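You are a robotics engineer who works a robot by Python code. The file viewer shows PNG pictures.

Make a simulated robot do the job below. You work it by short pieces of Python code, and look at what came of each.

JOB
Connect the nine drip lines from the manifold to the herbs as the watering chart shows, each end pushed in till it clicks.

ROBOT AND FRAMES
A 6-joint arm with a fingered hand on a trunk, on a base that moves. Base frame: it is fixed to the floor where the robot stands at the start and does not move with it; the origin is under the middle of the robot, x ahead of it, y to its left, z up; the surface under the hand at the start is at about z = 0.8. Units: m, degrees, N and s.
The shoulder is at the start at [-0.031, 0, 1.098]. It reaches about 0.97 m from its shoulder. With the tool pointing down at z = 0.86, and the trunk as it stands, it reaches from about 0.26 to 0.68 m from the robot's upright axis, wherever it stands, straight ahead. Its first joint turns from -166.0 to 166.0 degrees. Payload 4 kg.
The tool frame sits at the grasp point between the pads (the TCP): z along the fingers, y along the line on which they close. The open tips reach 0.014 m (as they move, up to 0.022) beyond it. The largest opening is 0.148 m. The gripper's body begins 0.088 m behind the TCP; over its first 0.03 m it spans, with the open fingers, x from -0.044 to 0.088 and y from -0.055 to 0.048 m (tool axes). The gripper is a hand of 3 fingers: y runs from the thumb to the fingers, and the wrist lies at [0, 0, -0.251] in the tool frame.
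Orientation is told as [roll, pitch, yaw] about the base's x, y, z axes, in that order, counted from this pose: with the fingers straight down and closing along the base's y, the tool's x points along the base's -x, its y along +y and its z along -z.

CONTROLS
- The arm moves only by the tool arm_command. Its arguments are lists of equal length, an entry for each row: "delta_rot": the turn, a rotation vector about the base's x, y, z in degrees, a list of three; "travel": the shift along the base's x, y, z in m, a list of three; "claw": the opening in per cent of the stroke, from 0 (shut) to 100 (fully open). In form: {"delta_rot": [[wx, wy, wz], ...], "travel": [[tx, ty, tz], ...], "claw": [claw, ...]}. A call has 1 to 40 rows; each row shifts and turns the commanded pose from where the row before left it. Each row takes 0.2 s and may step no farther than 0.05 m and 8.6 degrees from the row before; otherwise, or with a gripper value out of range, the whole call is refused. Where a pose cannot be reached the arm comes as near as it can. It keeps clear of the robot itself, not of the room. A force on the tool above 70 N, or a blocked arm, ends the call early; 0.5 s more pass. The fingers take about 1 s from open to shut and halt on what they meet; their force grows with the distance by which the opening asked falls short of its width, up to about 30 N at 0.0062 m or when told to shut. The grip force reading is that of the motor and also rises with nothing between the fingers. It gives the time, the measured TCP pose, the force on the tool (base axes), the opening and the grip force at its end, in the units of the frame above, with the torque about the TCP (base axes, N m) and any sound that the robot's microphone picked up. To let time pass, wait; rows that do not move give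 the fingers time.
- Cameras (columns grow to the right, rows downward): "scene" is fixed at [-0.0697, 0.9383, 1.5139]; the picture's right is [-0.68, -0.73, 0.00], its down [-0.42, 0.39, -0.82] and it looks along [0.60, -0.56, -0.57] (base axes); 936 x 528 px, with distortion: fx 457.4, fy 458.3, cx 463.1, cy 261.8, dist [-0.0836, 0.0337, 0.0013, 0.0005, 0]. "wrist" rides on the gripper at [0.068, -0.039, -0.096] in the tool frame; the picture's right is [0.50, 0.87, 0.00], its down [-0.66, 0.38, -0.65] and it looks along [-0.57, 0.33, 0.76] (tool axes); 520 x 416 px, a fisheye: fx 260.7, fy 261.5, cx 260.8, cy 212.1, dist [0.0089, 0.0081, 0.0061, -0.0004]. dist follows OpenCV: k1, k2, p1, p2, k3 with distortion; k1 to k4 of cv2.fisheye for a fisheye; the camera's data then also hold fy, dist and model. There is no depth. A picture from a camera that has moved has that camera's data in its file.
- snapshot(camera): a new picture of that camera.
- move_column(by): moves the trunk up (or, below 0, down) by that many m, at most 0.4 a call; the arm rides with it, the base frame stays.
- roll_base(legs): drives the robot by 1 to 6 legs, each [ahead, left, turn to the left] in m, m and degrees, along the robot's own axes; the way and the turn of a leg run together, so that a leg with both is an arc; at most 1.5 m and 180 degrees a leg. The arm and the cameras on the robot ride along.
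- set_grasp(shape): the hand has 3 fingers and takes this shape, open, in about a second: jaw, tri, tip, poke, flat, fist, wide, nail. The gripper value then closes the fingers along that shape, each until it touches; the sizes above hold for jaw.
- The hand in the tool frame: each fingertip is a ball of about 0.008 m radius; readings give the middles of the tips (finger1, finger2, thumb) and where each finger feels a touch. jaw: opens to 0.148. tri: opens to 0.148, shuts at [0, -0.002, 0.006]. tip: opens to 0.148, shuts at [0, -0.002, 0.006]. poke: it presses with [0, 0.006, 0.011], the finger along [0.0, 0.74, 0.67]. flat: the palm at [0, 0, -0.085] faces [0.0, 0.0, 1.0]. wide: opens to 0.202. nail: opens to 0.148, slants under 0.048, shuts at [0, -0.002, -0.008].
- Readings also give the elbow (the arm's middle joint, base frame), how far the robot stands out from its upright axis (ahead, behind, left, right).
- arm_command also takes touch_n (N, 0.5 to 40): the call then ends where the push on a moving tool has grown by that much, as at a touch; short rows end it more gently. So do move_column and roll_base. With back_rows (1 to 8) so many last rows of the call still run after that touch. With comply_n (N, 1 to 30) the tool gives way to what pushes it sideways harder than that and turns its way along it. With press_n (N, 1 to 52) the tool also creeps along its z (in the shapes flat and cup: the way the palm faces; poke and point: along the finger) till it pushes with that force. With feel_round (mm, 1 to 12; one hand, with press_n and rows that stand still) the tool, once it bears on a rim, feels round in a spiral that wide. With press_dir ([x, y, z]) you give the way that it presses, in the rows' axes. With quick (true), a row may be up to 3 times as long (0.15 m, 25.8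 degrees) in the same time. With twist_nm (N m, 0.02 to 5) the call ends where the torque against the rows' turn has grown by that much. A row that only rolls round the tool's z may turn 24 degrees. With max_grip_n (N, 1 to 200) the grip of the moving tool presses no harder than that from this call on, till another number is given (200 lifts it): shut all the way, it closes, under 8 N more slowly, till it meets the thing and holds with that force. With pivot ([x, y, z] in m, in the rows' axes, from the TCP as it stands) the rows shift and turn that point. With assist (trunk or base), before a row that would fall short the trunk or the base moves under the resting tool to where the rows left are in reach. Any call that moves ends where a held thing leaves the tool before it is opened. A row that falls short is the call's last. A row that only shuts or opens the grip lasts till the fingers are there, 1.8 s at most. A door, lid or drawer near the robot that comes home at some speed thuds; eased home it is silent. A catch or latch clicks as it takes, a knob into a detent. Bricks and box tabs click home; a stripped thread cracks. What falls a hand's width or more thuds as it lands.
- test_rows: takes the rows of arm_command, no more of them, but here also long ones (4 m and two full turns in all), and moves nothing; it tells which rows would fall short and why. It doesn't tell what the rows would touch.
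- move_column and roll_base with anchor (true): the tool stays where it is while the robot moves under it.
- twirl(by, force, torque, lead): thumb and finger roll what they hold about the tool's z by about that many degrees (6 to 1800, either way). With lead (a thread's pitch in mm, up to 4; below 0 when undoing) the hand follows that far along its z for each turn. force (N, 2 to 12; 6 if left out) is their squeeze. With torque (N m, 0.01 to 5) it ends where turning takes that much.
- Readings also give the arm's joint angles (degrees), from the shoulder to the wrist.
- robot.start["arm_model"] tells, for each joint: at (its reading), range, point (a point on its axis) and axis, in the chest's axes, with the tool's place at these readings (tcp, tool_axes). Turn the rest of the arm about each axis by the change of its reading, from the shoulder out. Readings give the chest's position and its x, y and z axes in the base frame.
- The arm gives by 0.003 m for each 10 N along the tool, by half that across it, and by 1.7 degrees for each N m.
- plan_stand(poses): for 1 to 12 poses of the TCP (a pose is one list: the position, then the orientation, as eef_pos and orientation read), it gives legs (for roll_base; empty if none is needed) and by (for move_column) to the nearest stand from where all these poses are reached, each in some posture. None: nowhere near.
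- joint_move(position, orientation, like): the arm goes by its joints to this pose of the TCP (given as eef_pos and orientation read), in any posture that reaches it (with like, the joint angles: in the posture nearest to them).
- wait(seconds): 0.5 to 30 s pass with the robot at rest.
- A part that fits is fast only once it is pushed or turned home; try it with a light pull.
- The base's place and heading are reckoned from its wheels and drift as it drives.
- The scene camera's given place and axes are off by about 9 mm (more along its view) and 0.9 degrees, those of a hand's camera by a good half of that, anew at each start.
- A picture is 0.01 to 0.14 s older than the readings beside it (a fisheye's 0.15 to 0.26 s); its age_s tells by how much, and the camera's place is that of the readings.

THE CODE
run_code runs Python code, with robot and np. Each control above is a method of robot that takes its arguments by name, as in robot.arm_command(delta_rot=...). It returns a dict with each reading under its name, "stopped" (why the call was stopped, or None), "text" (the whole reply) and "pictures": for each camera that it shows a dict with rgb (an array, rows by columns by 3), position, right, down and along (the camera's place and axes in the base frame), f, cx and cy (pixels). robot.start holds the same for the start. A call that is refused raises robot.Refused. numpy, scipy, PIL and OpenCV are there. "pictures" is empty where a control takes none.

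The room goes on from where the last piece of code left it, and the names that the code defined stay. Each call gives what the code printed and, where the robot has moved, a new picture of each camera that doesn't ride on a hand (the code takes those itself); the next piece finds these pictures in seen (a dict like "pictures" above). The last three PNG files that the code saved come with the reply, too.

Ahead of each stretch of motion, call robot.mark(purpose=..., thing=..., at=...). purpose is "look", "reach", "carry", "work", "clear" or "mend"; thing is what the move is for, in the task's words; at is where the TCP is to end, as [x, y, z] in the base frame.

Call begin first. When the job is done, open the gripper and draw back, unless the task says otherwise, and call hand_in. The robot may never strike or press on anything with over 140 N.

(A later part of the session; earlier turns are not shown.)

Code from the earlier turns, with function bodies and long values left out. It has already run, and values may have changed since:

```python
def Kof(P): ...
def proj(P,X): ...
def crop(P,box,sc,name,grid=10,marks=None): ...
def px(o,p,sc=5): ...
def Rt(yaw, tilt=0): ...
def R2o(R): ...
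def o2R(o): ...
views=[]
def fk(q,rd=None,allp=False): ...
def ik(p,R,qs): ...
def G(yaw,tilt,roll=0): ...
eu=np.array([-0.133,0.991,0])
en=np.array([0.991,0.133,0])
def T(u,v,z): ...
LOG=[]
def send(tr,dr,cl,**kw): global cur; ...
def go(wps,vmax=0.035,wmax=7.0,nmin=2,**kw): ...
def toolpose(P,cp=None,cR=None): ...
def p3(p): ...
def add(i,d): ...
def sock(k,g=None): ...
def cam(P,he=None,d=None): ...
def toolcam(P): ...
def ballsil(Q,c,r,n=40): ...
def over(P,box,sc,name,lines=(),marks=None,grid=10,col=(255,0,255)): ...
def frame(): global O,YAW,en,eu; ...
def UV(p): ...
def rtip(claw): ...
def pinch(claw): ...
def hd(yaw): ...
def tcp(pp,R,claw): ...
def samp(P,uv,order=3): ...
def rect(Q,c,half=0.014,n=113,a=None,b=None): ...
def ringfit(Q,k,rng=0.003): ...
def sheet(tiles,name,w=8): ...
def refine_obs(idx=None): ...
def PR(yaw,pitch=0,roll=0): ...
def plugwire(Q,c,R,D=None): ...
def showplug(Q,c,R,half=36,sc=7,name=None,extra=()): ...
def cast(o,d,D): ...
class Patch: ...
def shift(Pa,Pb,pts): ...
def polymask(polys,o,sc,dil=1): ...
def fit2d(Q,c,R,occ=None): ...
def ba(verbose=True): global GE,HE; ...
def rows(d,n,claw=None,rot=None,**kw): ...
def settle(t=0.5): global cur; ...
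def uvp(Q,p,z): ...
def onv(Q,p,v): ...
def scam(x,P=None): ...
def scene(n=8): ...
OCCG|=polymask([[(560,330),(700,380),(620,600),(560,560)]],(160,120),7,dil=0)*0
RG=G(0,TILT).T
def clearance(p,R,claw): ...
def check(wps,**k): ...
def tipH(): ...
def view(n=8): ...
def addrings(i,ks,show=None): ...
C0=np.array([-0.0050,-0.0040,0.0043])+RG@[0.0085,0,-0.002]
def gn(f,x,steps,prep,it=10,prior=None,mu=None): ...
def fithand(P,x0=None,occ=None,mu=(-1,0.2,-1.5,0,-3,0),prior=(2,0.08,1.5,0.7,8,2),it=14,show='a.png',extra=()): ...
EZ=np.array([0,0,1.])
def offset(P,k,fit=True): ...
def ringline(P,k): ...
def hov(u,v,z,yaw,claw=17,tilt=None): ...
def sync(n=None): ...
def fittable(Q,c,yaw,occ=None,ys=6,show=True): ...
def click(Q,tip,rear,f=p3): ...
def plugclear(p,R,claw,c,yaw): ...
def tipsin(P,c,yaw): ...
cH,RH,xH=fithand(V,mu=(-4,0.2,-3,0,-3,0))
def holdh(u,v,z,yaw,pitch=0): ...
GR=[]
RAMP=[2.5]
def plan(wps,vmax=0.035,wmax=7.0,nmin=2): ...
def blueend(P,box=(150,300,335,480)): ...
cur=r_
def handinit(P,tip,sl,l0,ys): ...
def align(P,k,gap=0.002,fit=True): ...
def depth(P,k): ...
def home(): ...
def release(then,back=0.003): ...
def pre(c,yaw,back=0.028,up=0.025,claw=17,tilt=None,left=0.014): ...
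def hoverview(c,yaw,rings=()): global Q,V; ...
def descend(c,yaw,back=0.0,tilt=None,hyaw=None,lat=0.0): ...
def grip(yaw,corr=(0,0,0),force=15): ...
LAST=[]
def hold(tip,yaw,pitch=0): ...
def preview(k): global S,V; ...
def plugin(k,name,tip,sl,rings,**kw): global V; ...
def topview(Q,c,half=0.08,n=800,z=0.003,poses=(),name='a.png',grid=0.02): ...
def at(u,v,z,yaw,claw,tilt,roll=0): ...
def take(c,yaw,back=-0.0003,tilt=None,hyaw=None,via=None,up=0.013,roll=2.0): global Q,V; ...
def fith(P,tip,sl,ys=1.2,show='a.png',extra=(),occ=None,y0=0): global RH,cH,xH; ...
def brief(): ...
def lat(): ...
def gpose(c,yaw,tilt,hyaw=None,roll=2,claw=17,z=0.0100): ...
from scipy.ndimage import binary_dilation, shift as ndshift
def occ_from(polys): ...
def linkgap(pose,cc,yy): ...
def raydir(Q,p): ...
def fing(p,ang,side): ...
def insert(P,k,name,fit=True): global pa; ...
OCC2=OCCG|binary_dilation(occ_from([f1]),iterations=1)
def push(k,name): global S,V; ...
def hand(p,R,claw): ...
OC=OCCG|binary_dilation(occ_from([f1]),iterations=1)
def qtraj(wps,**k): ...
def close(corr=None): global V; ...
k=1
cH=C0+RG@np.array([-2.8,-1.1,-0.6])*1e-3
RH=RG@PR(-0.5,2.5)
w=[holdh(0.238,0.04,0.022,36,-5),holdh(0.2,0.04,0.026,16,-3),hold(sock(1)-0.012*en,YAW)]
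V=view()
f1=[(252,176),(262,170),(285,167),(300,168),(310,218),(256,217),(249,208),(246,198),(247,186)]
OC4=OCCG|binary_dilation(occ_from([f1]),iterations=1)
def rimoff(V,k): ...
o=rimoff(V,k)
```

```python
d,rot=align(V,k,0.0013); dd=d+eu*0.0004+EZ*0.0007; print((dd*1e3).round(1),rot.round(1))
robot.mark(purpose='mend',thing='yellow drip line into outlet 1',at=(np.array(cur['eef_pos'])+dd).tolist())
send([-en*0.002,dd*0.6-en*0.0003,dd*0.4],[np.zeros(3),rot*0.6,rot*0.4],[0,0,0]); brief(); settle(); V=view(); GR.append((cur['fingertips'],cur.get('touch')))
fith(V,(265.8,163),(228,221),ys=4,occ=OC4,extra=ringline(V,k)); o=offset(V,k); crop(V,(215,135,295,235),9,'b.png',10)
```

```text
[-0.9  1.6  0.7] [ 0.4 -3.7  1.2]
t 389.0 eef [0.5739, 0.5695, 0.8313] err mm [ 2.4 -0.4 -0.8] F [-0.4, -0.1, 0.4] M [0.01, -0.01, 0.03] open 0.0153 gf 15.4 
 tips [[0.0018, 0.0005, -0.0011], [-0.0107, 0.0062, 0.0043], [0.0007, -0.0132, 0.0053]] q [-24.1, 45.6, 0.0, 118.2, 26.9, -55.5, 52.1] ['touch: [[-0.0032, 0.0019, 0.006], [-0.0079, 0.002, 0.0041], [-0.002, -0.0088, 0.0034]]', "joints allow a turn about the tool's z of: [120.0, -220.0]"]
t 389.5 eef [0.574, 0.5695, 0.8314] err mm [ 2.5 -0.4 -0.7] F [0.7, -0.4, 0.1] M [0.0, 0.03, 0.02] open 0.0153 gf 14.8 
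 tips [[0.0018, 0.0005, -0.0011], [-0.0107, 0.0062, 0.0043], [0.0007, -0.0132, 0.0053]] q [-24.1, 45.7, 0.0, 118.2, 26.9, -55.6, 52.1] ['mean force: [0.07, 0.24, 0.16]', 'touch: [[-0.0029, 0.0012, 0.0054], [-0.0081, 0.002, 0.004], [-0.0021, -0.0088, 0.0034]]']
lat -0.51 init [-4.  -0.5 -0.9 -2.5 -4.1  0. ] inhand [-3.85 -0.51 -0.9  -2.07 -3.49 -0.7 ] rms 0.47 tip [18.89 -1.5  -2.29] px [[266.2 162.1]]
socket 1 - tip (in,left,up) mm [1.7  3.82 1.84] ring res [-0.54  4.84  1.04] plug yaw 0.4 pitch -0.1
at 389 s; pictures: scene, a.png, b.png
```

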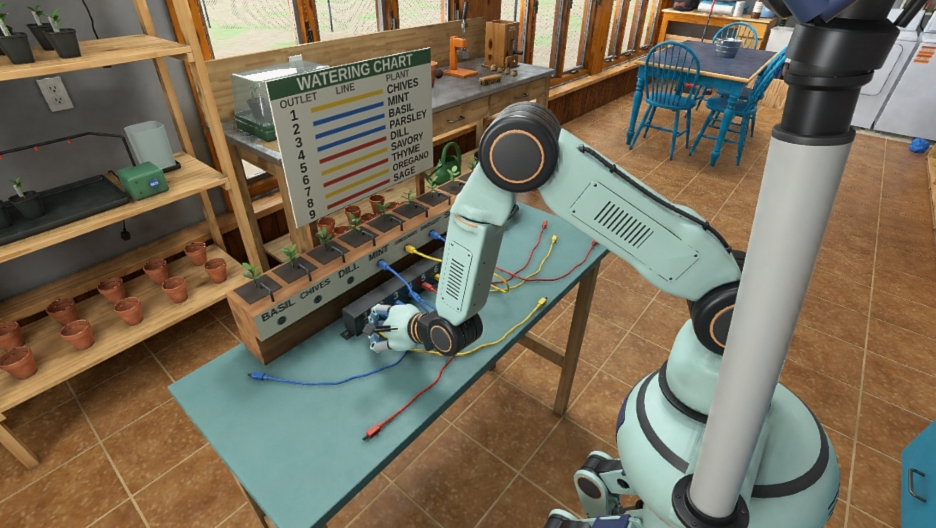

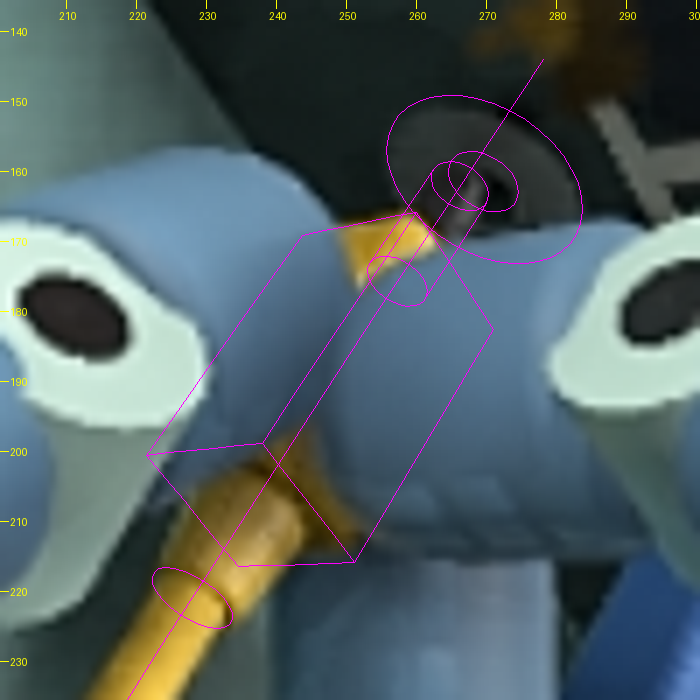

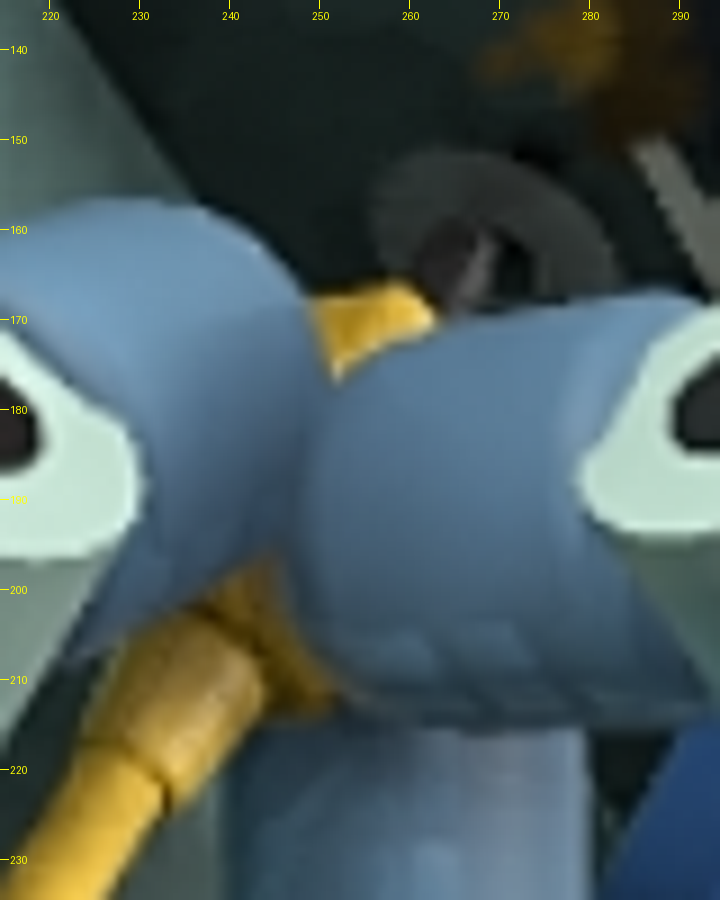

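```python
def ringedge(V,k,show='b.png'):
    """fit the ring by its visible outer edge only"""
    Q=cam(V); X0=sock(k); R_=np.linalg.norm(onface(Q,ringline(V,k)[0][0],X0)-X0)
    t=np.linspace(0,2*np.pi,72,endpoint=False); dirs=np.cos(t)[:,None]*eu+np.sin(t)[:,None]*EZ
    uv=proj(Q,X0+R_*dirs); keep=uv[:,1]<164.5-np.clip((260-uv[:,0]),0,9)*0.2; dirs=dirs[keep]
    sg=1 if isinstance(k,int) else -1; best=None
    for a in np.arange(-4,4.01,0.1):
        for b in np.arange(-4,4.01,0.1):
            X=X0+(a*eu+b*EZ)*1e-3; s=sg*(samp(Q,proj(Q,X+(R_-0.0006)*dirs)).mean()-samp(Q,proj(Q,X+(R_+0.0006)*dirs)).mean())
            if best is None or s>best[0]: best=(s,a,b,X)
    print('radius',round(R_*1e3,2),'score',round(best[0],1),'shift',round(best[1],1),round(best[2],1)); X=best[3]
    tt=np.linspace(0,2*np.pi,40); over(V,(245,140,295,185),16,show,[proj(Q,X+r_*(np.cos(tt)[:,None]*eu+np.sin(tt)[:,None]*EZ)) for r_ in (R_,0.003)])
    d=X-(Q['tp2']+Q['tR2']@tipH()); o=np.array([d@en,d@eu,d[2]]); print('socket - tip',(o*1e3).round(2)); return o
def onface(Q,p,X0):
    d=raydir(Q,p); return Q['position']+d*((X0-Q['position'])@en)/(d@en)
o=ringedge(V,1)
```

```text
radius 3.0 score 12.9 shift 2.1 4.0
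socket - tip [1.7  1.05 4.8 ]
at 389 s; pictures: b.png
```

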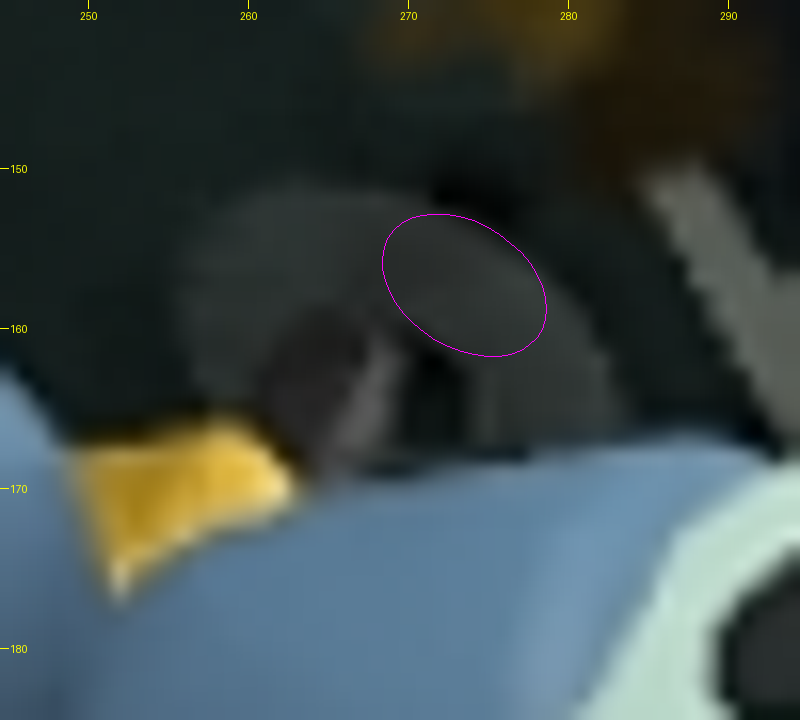

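```python
def ringedge(V,k,show='b.png'):
    Q=cam(V); X0=sock(k); R_=0.0092 if isinstance(k,str) else 0.0084
    t=np.linspace(0,2*np.pi,72,endpoint=False); dirs=np.cos(t)[:,None]*eu+np.sin(t)[:,None]*EZ
    uv=proj(Q,X0+R_*dirs); keep=(uv[:,1]<162.5)&~((uv[:,0]<271)&(uv[:,0]>257)&(uv[:,1]>156)); dirs=dirs[keep]
    sg=1 if isinstance(k,int) else -1; best=None
    for a in np.arange(-3.5,3.51,0.1):
        for b in np.arange(-3.5,3.51,0.1):
            X=X0+(a*eu+b*EZ)*1e-3; s=sg*(samp(Q,proj(Q,X+(R_-0.0006)*dirs)).mean()-samp(Q,proj(Q,X+(R_+0.0006)*dirs)).mean())
            if best is None or s>best[0]: best=(s,a,b,X)
    print('score',round(best[0],1),'shift',round(best[1],1),round(best[2],1)); X=best[3]
    tt=np.linspace(0,2*np.pi,40); over(V,(245,140,295,185),16,show,[proj(Q,X+r_*(np.cos(tt)[:,None]*eu+np.sin(tt)[:,None]*EZ)) for r_ in (R_,0.003)])
    d=X-(Q['tp2']+Q['tR2']@tipH()); o=np.array([d@en,d@eu,d[2]]); print('socket - tip',(o*1e3).round(2)); return o
ringedge(views[-2],1,'a.png'); o=ringedge(V,1)
```

```text
score 20.8 shift -0.3 -0.7
socket - tip [1.28 0.21 1.88]
score 22.1 shift -1.1 -0.6
socket - tip [ 1.7  -2.15  0.2 ]
at 389 s; pictures: a.png, b.png
```

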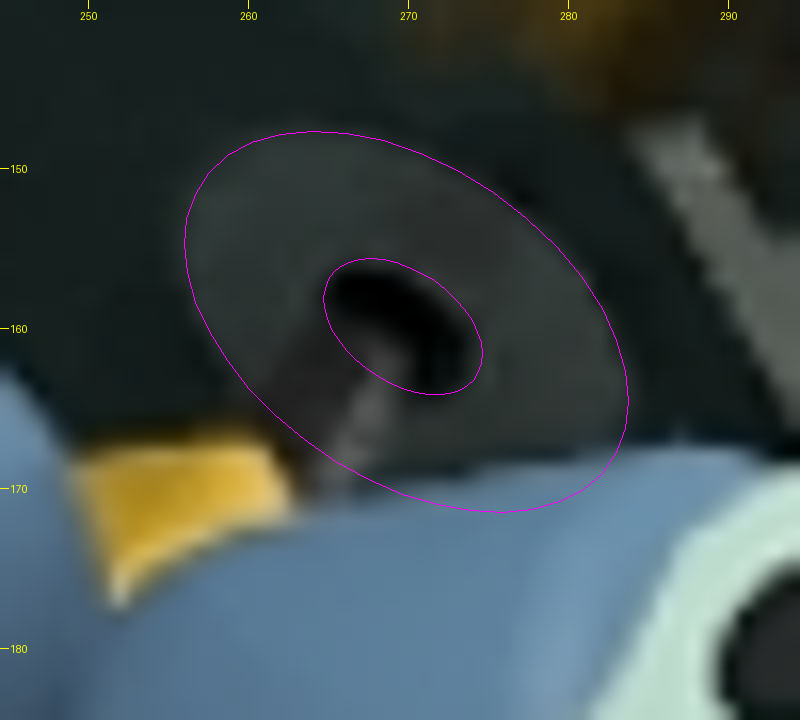

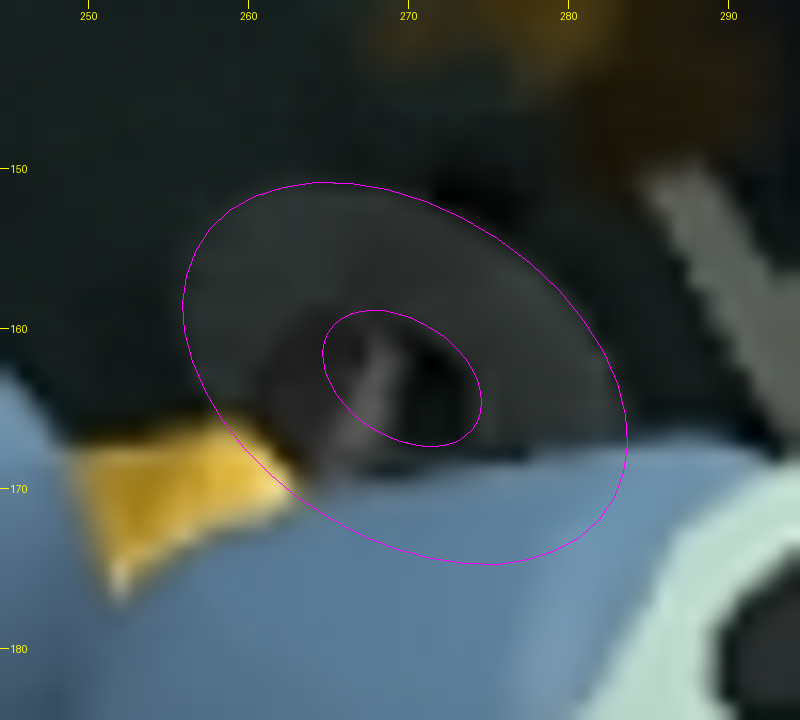

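```python
pe=np.array(cur['eef_pos']); want=-eu*0.0014+EZ*0.0014; pa=pe+want+en*0.0006
send([want*0.6-en*0.0003,want*0.5],np.zeros((2,3)),[0,0]); r=pe+want-np.array(cur['eef_pos']); print('left over',round(r@eu*1e3,1),round(r[2]*1e3,1),round(r@en*1e3,1)); r=(r-(r@en)*en)*0.6
robot.mark(purpose='work',thing='yellow drip line into outlet 1',at=(pa+en*0.012).tolist())
n0=len(LOG); send([r+en*0.0008]+[en*0.0013]*5,np.zeros((6,3)),[0]*6,touch_n=6); brief(); dep=(np.array(cur['eef_pos'])-pa)@en; print('depth',round(dep*1e3,1))
if dep>0.0024 or (dep>0.0014 and not cur['stopped']): home()
print('SNAP' if any('snap' in t or 'click' in t for t in LOG[n0:]) else 'no snap')
V=view(2); over(V,(205,125,305,235),7,'b.png',ringline(V,k))
```

```text
left over -0.5 -1.0 -0.3
t 391.5 eef [0.578, 0.5681, 0.8322] err mm [-0.6 -0.8 -0.9] F [-4.4, -0.2, -0.4] M [-0.02, 0.01, -0.01] open 0.015 gf 14.7 
 tips [[0.0016, 0.001, 0.0003], [-0.0107, 0.0062, 0.0043], [-0.0002, -0.013, 0.0034]] q [-23.5, 45.6, 0.0, 117.5, 26.5, -54.8, 51.8] ['touch: [[-0.0016, -0.0004, 0.0061], [-0.0078, 0.0018, 0.004], [-0.0031, -0.0093, 0.0039]]', "joints allow a turn about the tool's z of: [120.0, -220.0]"]
depth 3.2
t 393.6 eef [0.5868, 0.5701, 0.8333] err mm [-3.9 -0.2  0.2] F [-11.6, 0.6, 0.8] M [-0.02, 0.07, 0.02] open 0.0154 gf 14.5 
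 tips [[0.0022, -0.0003, 0.0001], [-0.0107, 0.0062, 0.0043], [0.0005, -0.0133, 0.0044]] q [-23.0, 45.8, 0.0, 116.1, 26.2, -53.4, 51.3] ['touch: [[-0.0017, -0.0015, 0.0064], [-0.0079, 0.0008, 0.0038], [-0.0024, -0.0089, 0.0034]]', "joints allow a turn about the tool's z of: [120.0, -220.0]", 'heard: snap']
depth about 12.2
SNAP
at 394 s; pictures: scene, b.png
```

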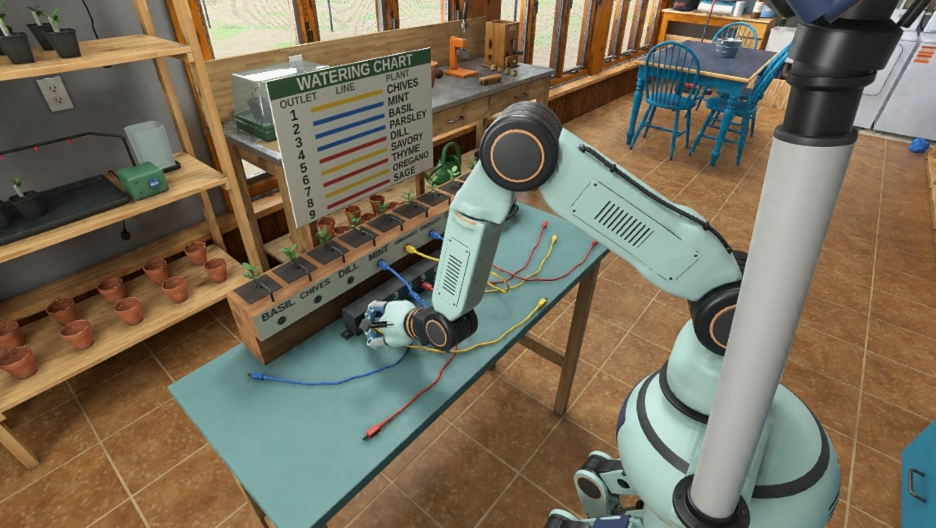

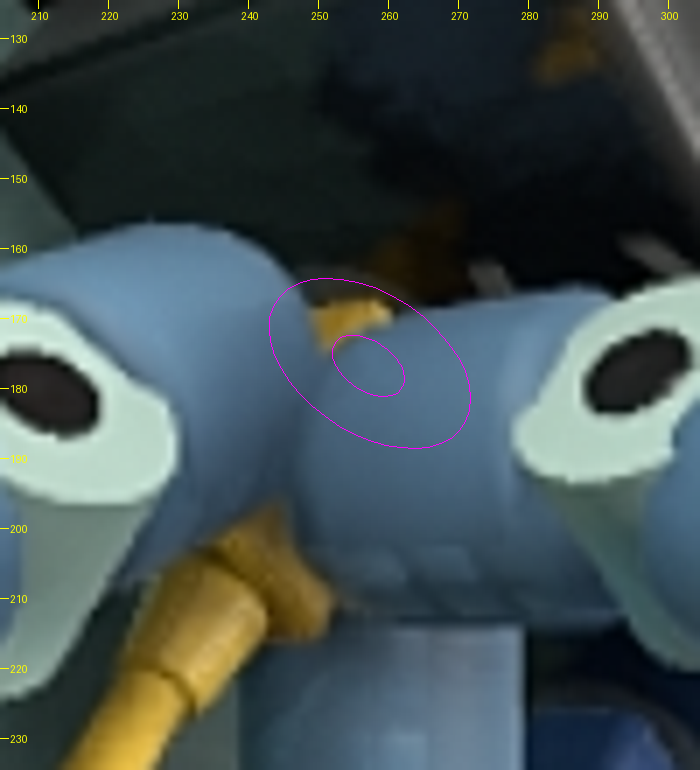

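```python
c=T(-0.146,0.245,0.0057); yaw=-80
pp=pre(c,yaw-3,tilt=50,left=0.008)
robot.mark(purpose='reach',thing='free end of the yellow line from outlet 1',at=pp[0].tolist())
RAMP[0]=3
if release([hov(0.185,0.06,0.10,0,tilt=52),hov(0.11,0.14,0.15,-42,tilt=48),hov(-0.01,0.225,0.11,-75,tilt=48),pp]):
    c,yaw=hoverview(c,yaw)
```

```text
rows 18 ok True min [-36.  23.   0. 117.  26. -64.  20.] max [-12.  47.   0. 126. 120. -41.  53.] step 15.0 {'manifold': 14, 'table': 25}
t 398.4 eef [0.3996, 0.2528, 0.8457] err mm [-0.6 -1.7  0.4] F [0.8, 0.0, 0.9] M [-0.01, 0.01, 0.0] open 0.0249 gf 0.1 
 tips [[0.0177, 0.0099, 0.0062], [-0.0184, 0.0097, 0.006], [-0.0001, -0.0198, 0.0065]] q [-11.6, 35.5, 0.0, 126.0, 108.8, -54.3, 48.9] ["joints allow a turn about the tool's z of: [120.0, -220.0]"]
t 398.9 eef [0.3997, 0.253, 0.8459] err mm [-0.5 -1.5  0.6] F [0.4, -0.2, -1.1] M [-0.04, 0.02, 0.01] open 0.0249 gf 0.1 
 tips [[0.0177, 0.0099, 0.0062], [-0.0184, 0.0097, 0.006], [-0.0001, -0.0198, 0.0065]] q [-11.6, 35.4, 0.0, 126.0, 108.8, -54.3, 48.9] ['mean force: [0.03, -0.04, 0.09]']
plug uv [-0.1467  0.2478  0.0057] yaw -82.0 dx [-2.65 -1.04 -1.96] rms 0.44
at 399 s; pictures: scene, a.png, b.png
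```

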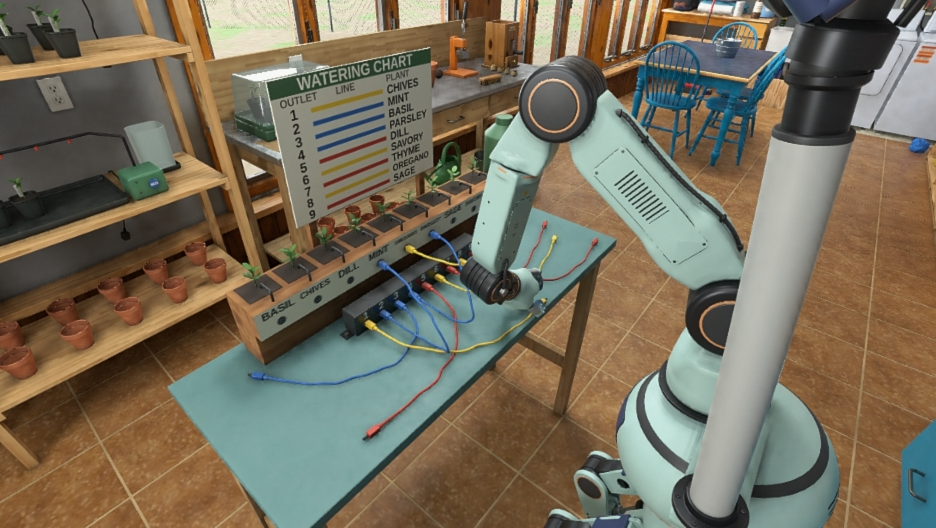

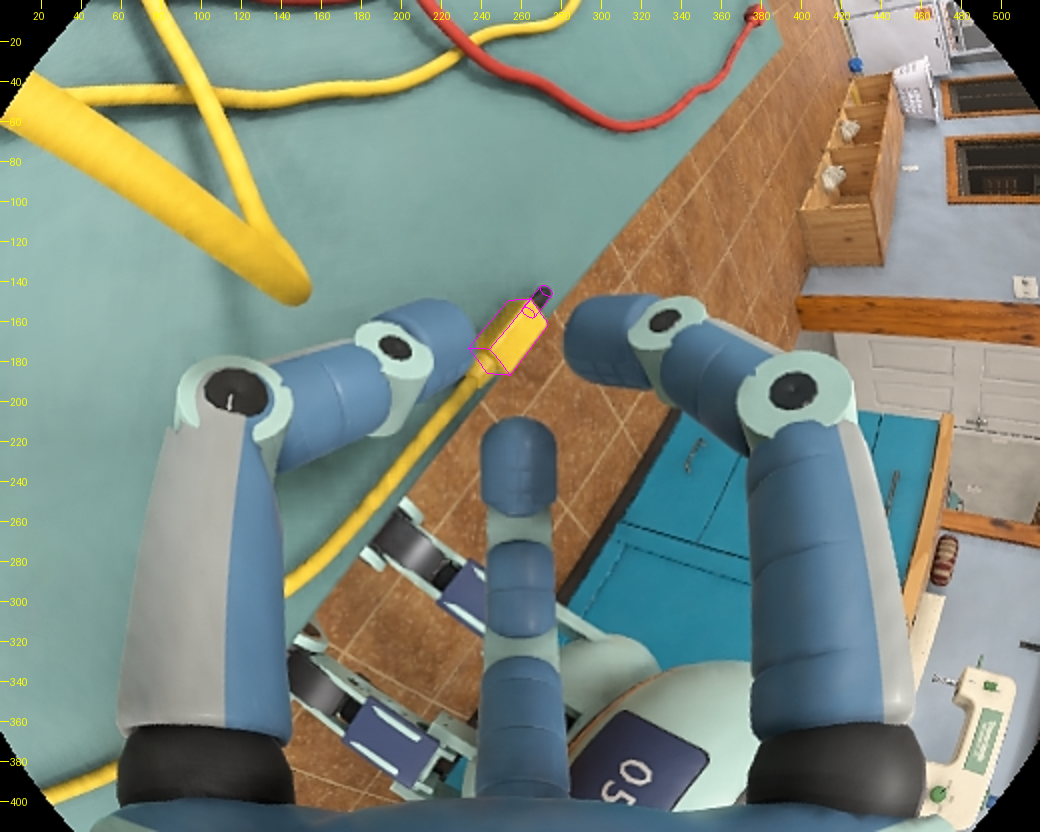

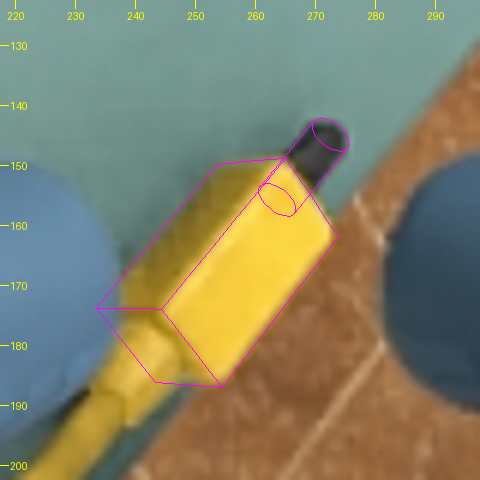

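```python
RAMP[0]=2.5
ok=take(c,yaw,tilt=50); print(ok,LAST)
```

```text
rows 5 ok True min [-12.  35.   0. 126.  99. -54.  49.] max [ -8.  38.   0. 129. 109. -52.  58.] step 3.0 {'table': 4}
t 400.8 eef [0.3944, 0.2248, 0.8218] err mm [1.9 0.5 0.3] F [0.3, 0.2, 0.2] M [-0.03, -0.02, 0.0] open 0.0249 gf 0.0 
 tips [[0.0177, 0.0099, 0.0062], [-0.0184, 0.0097, 0.006], [-0.0001, -0.0198, 0.0065]] q [-7.9, 38.5, 0.0, 128.2, 100.0, -52.0, 56.5] ['mean force: [-0.16, -0.18, 0.27]']
plug uv [-0.1459  0.2478  0.0057] yaw -81.3 dx [-0.15  0.79  0.62] rms 0.89
tips in plug frame [[13.6, 1.4, 27.8], [-6.9, -15.5, 3.3], [-5.3, 19.1, 4.8]] mid [-6.1  1.8  4.1]
t 402.5 eef [0.3934, 0.2254, 0.8199] err mm [2.7 1.3 1.5] F [0.4, 0.1, -0.5] M [0.01, -0.05, 0.0] open 0.0171 gf 12.1 
 tips [[0.0028, 0.0006, -0.0012], [-0.0086, 0.0058, 0.0035], [0.0001, -0.0141, 0.0041]] q [-8.1, 39.0, 0.0, 128.3, 99.8, -52.0, 57.3] ['mean force: [-0.2, 0.05, -0.09]', 'touch: [-, [-0.007, 0.0032, 0.0043], [-0.0026, -0.0079, 0.0035]]', "joints allow a turn about the tool's z of: [110.0, -230.0]"]
tips in grip frame [[-8.4, -0.1, 12.6], [-8.2, -10.3, 3.9], [-9.0, 11.3, 1.6]] side tips height difference 2.4
True [array([0.3934, 0.2208, 0.8057]), np.float64(-81.33841352813727), array([-0.1087, -1.8033, -1.1593])]
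at 402 s; pictures: scene, c.png, b.png
```

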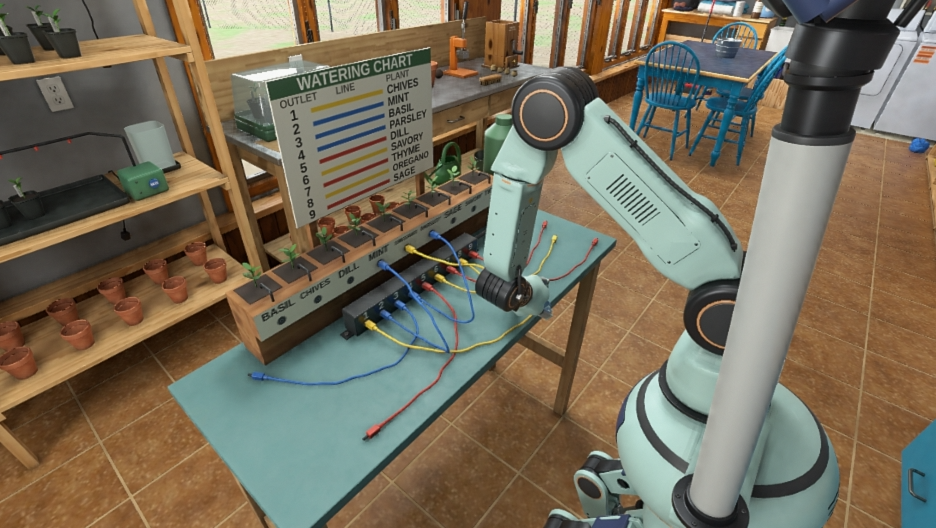

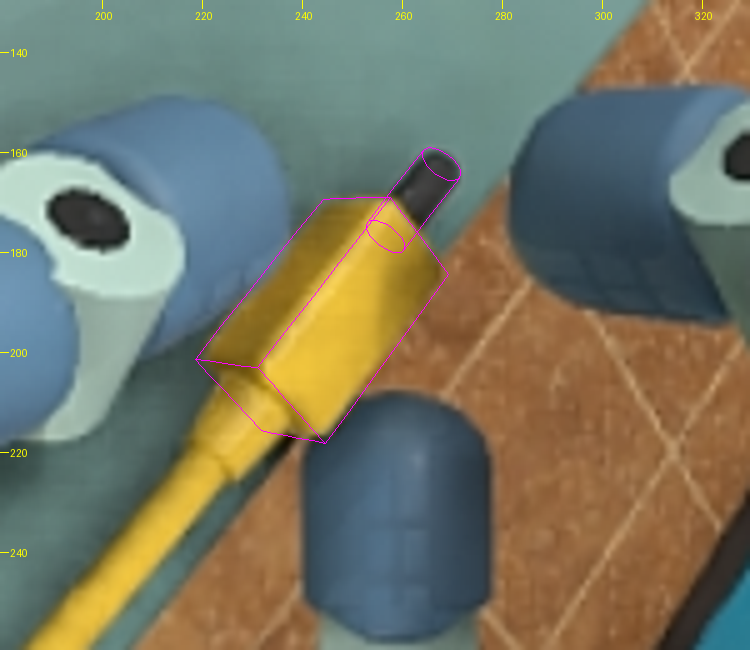

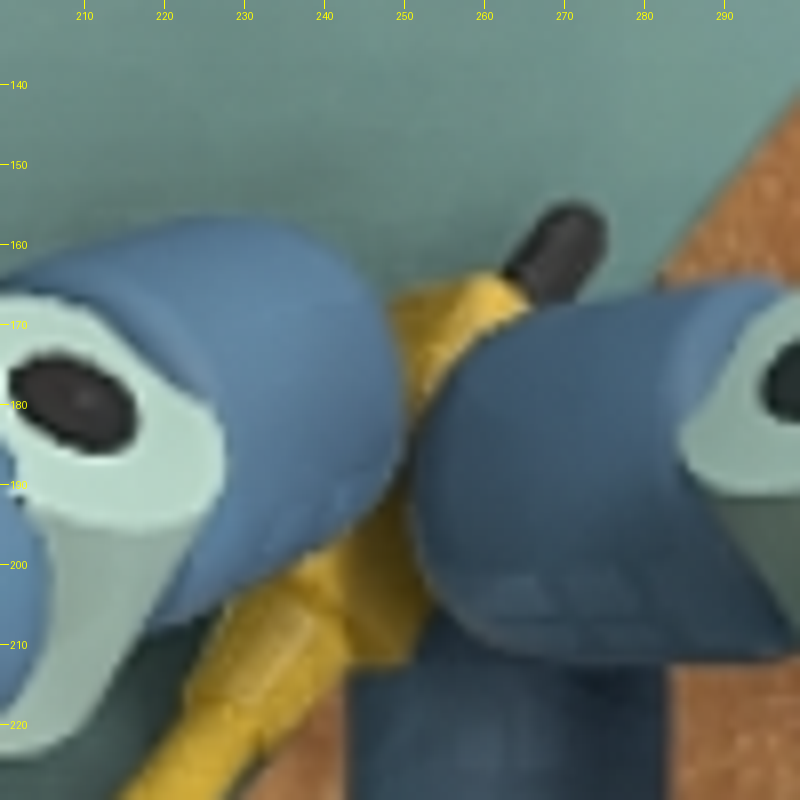

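```python
fith(V,(270.5,158.5),(227.5,220),ys=3,show=None); print('tips',((np.array(cur['fingertips'])-cH)@RH*1e3).round(1)); sync()
k='CHIVES'; cH=C0+RG@np.array([-2.4,-0.6,-1.6])*1e-3; RH=RG@PR(0,3)
w=[holdh(-0.135,0.25,0.045,-81,-4),holdh(-0.06,0.25,0.17,-74,8),holdh(0.065,0.205,0.29,-55,17),holdh(0.195,0.11,0.315,-22,15),holdh(0.255,0.03,0.225,2,7),holdh(0.256,-0.004,0.137,6.5,-2),hold(sock(k)-0.013*en,YAW)]
RAMP[0]=3.5
if check(w):
    robot.mark(purpose='carry',thing='yellow line from outlet 1 to the chives',at=w[-1][0].tolist())
    go(w); RAMP[0]=2.5; GR.append((cur['fingertips'],cur.get('touch'))); preview(k); GR.append((cur['fingertips'],cur.get('touch')))
```

```text
lat -0.72 init [-2.6 -0.7 -0.5  1.   4.   0. ] inhand [-2.49 -0.72 -0.31  0.79  5.11 -4.79] rms 0.65 tip [20.22 -0.32  1.73] px [[271.8 158.1]]
tips [[-4.7 -0.5 13.4]
 [-5.5 -9.9  3.9]
 [-6.2 11.8  3.4]]
rows 24 ok True min [-50.  16.   0. 105.  56. -92.  15.] max [ -8.  39.   0. 131. 115. -35.  57.] step 9.0 {'planter': 26, 'table': 5}
t 407.7 eef [0.6069, 0.6472, 0.9173] err mm [ 1.5 -0.1 -2.4] F [0.2, -0.4, -0.4] M [-0.01, 0.03, -0.01] open 0.0144 gf 14.8 
 tips [[0.0006, -0.0001, 0.0], [-0.0097, 0.0073, 0.0042], [-0.0003, -0.0131, 0.0049]] q [-30.6, 36.6, 0.0, 105.1, 55.3, -35.0, 26.2] ['touch: [-, [-0.0074, 0.0024, 0.0045], [-0.0018, -0.0078, 0.0041]]', "joints allow a turn about the tool's z of: [140.0, -200.0]"]
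t 408.2 eef [0.6064, 0.6472, 0.9175] err mm [ 1.  -0.1 -2.2] F [-1.5, 0.0, 0.2] M [0.01, 0.02, 0.01] open 0.0144 gf 15.2 
 tips [[0.0006, -0.0001, 0.0], [-0.0097, 0.0073, 0.0042], [-0.0003, -0.0131, 0.0049]] q [-30.6, 36.6, 0.0, 105.2, 55.2, -35.0, 26.2] ['mean force: [-0.21, 0.22, 0.09]', 'touch: [-, [-0.0087, 0.0023, 0.0044], [-0.0021, -0.0074, 0.0033]]']
at 408 s; pictures: scene, b.png, a.png
```

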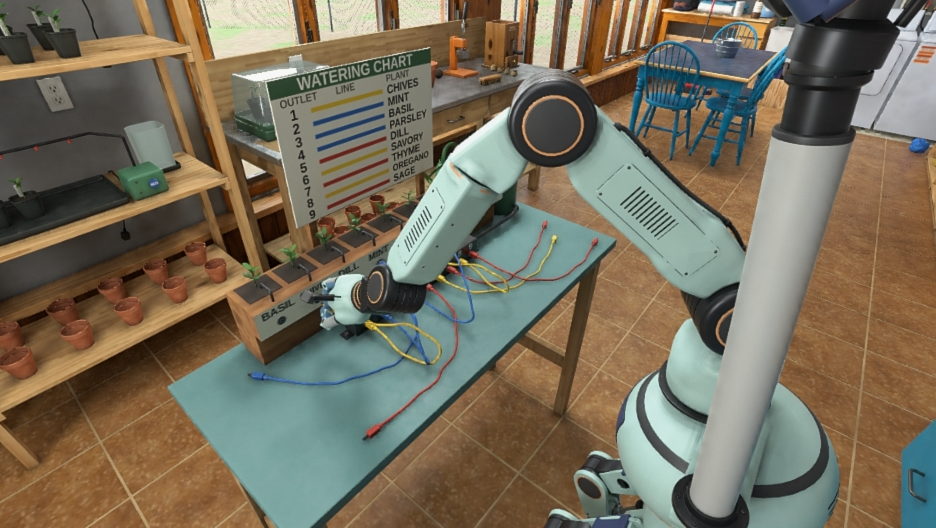

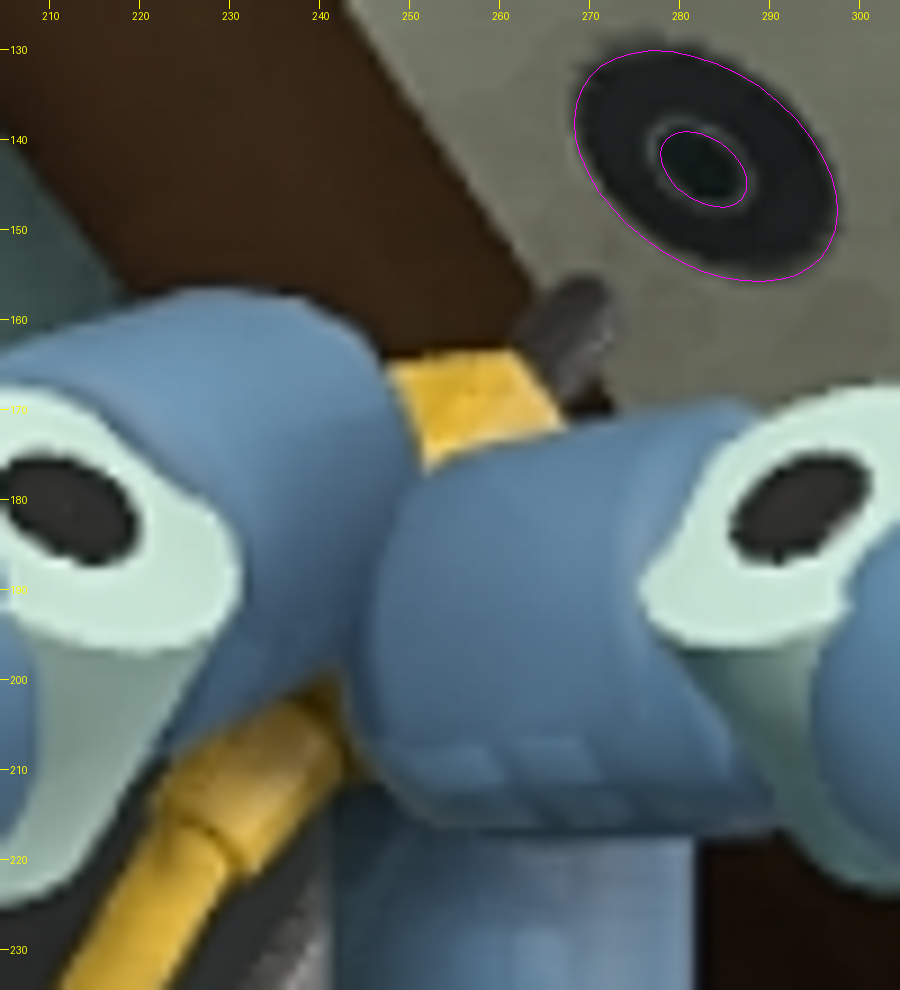

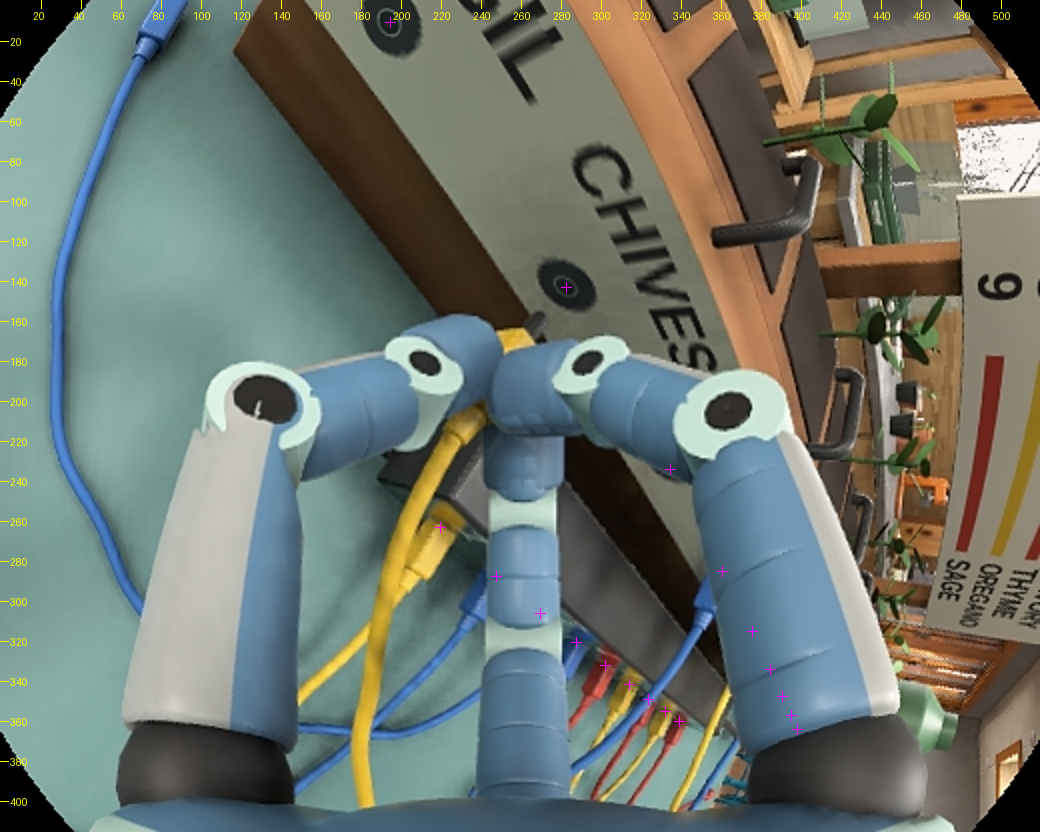

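```python
print(k)
addrings(len(views)-1,['CHIVES','BASIL']); ba(False); fith(V,(268.3,159),(226.3,218),ys=2.5,occ=OCC2,extra=ringline(V,k)); print(offset(V,k))
import inspect
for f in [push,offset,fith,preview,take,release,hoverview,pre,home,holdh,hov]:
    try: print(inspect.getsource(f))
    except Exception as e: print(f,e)
```

```text
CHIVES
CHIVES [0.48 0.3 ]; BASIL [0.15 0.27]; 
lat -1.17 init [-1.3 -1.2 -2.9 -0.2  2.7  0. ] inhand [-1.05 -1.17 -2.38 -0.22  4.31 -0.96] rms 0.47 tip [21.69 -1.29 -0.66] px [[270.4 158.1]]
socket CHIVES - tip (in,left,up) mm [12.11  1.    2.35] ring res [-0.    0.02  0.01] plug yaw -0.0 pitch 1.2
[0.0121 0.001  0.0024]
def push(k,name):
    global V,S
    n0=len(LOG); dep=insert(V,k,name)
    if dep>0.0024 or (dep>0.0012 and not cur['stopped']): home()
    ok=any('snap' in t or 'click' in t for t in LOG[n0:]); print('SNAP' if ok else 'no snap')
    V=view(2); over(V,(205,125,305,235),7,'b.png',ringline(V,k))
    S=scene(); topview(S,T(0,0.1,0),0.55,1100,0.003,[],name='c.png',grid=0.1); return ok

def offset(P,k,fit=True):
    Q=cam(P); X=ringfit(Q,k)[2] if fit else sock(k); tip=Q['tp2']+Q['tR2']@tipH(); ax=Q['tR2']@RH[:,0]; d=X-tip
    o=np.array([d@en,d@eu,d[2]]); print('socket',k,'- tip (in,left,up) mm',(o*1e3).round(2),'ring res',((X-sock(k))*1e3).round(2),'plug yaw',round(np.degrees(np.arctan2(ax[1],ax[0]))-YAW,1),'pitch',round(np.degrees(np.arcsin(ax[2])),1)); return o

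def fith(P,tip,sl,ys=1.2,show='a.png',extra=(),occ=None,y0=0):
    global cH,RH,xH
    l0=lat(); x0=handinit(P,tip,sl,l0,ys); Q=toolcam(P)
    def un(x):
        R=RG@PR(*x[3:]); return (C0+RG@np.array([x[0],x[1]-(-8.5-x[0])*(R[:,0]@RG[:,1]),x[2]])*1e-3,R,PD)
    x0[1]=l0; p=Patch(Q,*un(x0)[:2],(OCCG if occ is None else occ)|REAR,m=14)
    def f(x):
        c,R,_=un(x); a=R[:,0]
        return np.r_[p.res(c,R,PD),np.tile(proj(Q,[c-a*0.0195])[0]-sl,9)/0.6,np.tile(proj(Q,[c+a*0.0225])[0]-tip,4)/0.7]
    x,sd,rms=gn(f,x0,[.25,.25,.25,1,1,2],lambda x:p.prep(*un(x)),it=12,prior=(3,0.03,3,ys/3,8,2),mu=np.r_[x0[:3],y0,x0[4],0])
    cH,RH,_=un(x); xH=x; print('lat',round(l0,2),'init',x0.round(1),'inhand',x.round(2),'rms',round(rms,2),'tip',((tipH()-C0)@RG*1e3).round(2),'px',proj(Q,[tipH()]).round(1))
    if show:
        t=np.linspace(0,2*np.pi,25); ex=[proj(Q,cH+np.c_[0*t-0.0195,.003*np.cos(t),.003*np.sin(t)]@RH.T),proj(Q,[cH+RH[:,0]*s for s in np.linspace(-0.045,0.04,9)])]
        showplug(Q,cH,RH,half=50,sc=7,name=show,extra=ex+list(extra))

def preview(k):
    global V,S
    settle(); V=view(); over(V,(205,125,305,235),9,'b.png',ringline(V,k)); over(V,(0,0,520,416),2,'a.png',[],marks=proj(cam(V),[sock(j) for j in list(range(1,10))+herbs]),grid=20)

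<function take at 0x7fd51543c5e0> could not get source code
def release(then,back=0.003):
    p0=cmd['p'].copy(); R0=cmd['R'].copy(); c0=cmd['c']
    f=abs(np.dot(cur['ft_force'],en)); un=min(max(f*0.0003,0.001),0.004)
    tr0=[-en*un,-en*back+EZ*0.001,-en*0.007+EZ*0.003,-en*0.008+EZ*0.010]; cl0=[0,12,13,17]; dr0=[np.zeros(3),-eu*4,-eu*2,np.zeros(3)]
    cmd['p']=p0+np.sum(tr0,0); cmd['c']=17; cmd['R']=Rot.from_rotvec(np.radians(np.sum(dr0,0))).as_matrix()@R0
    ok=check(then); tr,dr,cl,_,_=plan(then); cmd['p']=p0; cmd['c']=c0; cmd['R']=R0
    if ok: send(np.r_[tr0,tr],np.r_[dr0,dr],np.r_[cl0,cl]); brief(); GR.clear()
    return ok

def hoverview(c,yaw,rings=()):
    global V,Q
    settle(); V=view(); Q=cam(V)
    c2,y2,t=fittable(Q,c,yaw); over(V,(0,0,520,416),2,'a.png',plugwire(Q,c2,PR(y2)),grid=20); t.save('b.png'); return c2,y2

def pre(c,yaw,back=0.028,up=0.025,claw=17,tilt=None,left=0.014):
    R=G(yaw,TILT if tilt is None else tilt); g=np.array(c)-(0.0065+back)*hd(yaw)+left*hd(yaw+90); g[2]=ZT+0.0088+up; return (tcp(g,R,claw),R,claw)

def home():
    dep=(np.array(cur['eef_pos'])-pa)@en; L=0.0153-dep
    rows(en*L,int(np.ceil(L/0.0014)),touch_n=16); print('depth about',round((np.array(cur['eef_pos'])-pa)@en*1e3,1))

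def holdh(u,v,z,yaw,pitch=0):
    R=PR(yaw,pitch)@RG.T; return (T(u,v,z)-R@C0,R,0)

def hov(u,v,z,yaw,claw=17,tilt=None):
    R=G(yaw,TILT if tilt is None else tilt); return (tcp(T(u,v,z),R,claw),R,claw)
at 408 s; pictures: a.png
```

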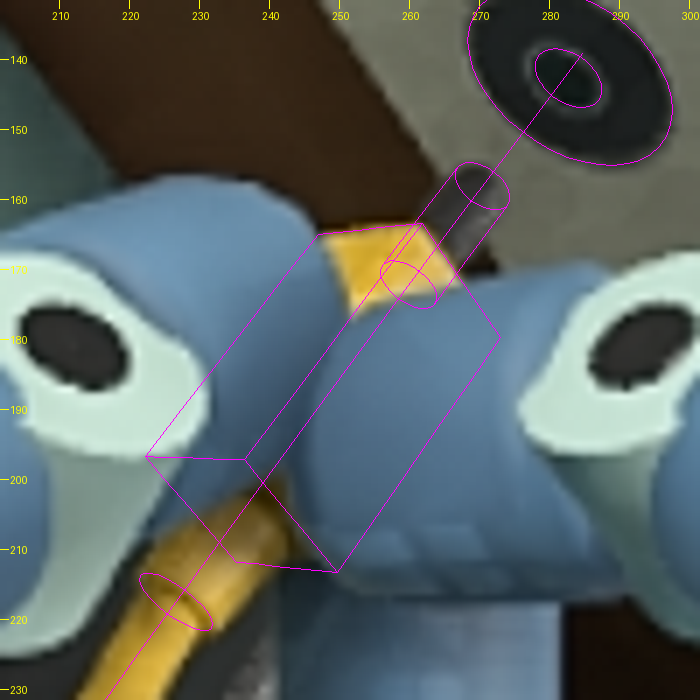

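```python
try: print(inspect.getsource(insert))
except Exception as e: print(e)
push(k,'yellow line from outlet 1 into the chives socket')
```

```text
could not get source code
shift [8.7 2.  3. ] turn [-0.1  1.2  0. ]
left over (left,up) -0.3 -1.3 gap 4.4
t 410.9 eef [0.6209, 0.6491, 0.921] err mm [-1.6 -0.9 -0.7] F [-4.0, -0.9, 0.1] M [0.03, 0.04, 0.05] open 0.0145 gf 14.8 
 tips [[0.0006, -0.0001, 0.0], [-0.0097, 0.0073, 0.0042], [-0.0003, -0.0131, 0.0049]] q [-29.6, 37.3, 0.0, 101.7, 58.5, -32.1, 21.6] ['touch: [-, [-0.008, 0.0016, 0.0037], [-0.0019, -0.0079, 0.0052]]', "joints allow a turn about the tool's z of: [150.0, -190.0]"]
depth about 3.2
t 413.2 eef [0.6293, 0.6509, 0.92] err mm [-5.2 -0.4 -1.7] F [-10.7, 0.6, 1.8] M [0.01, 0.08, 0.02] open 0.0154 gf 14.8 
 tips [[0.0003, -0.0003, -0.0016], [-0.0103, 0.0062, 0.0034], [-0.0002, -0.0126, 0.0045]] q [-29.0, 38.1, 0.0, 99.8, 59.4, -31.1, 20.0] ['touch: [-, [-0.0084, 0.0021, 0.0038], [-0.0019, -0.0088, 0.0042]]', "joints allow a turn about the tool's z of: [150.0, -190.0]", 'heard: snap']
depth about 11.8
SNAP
at 413 s; pictures: scene, b.png, c.png
```

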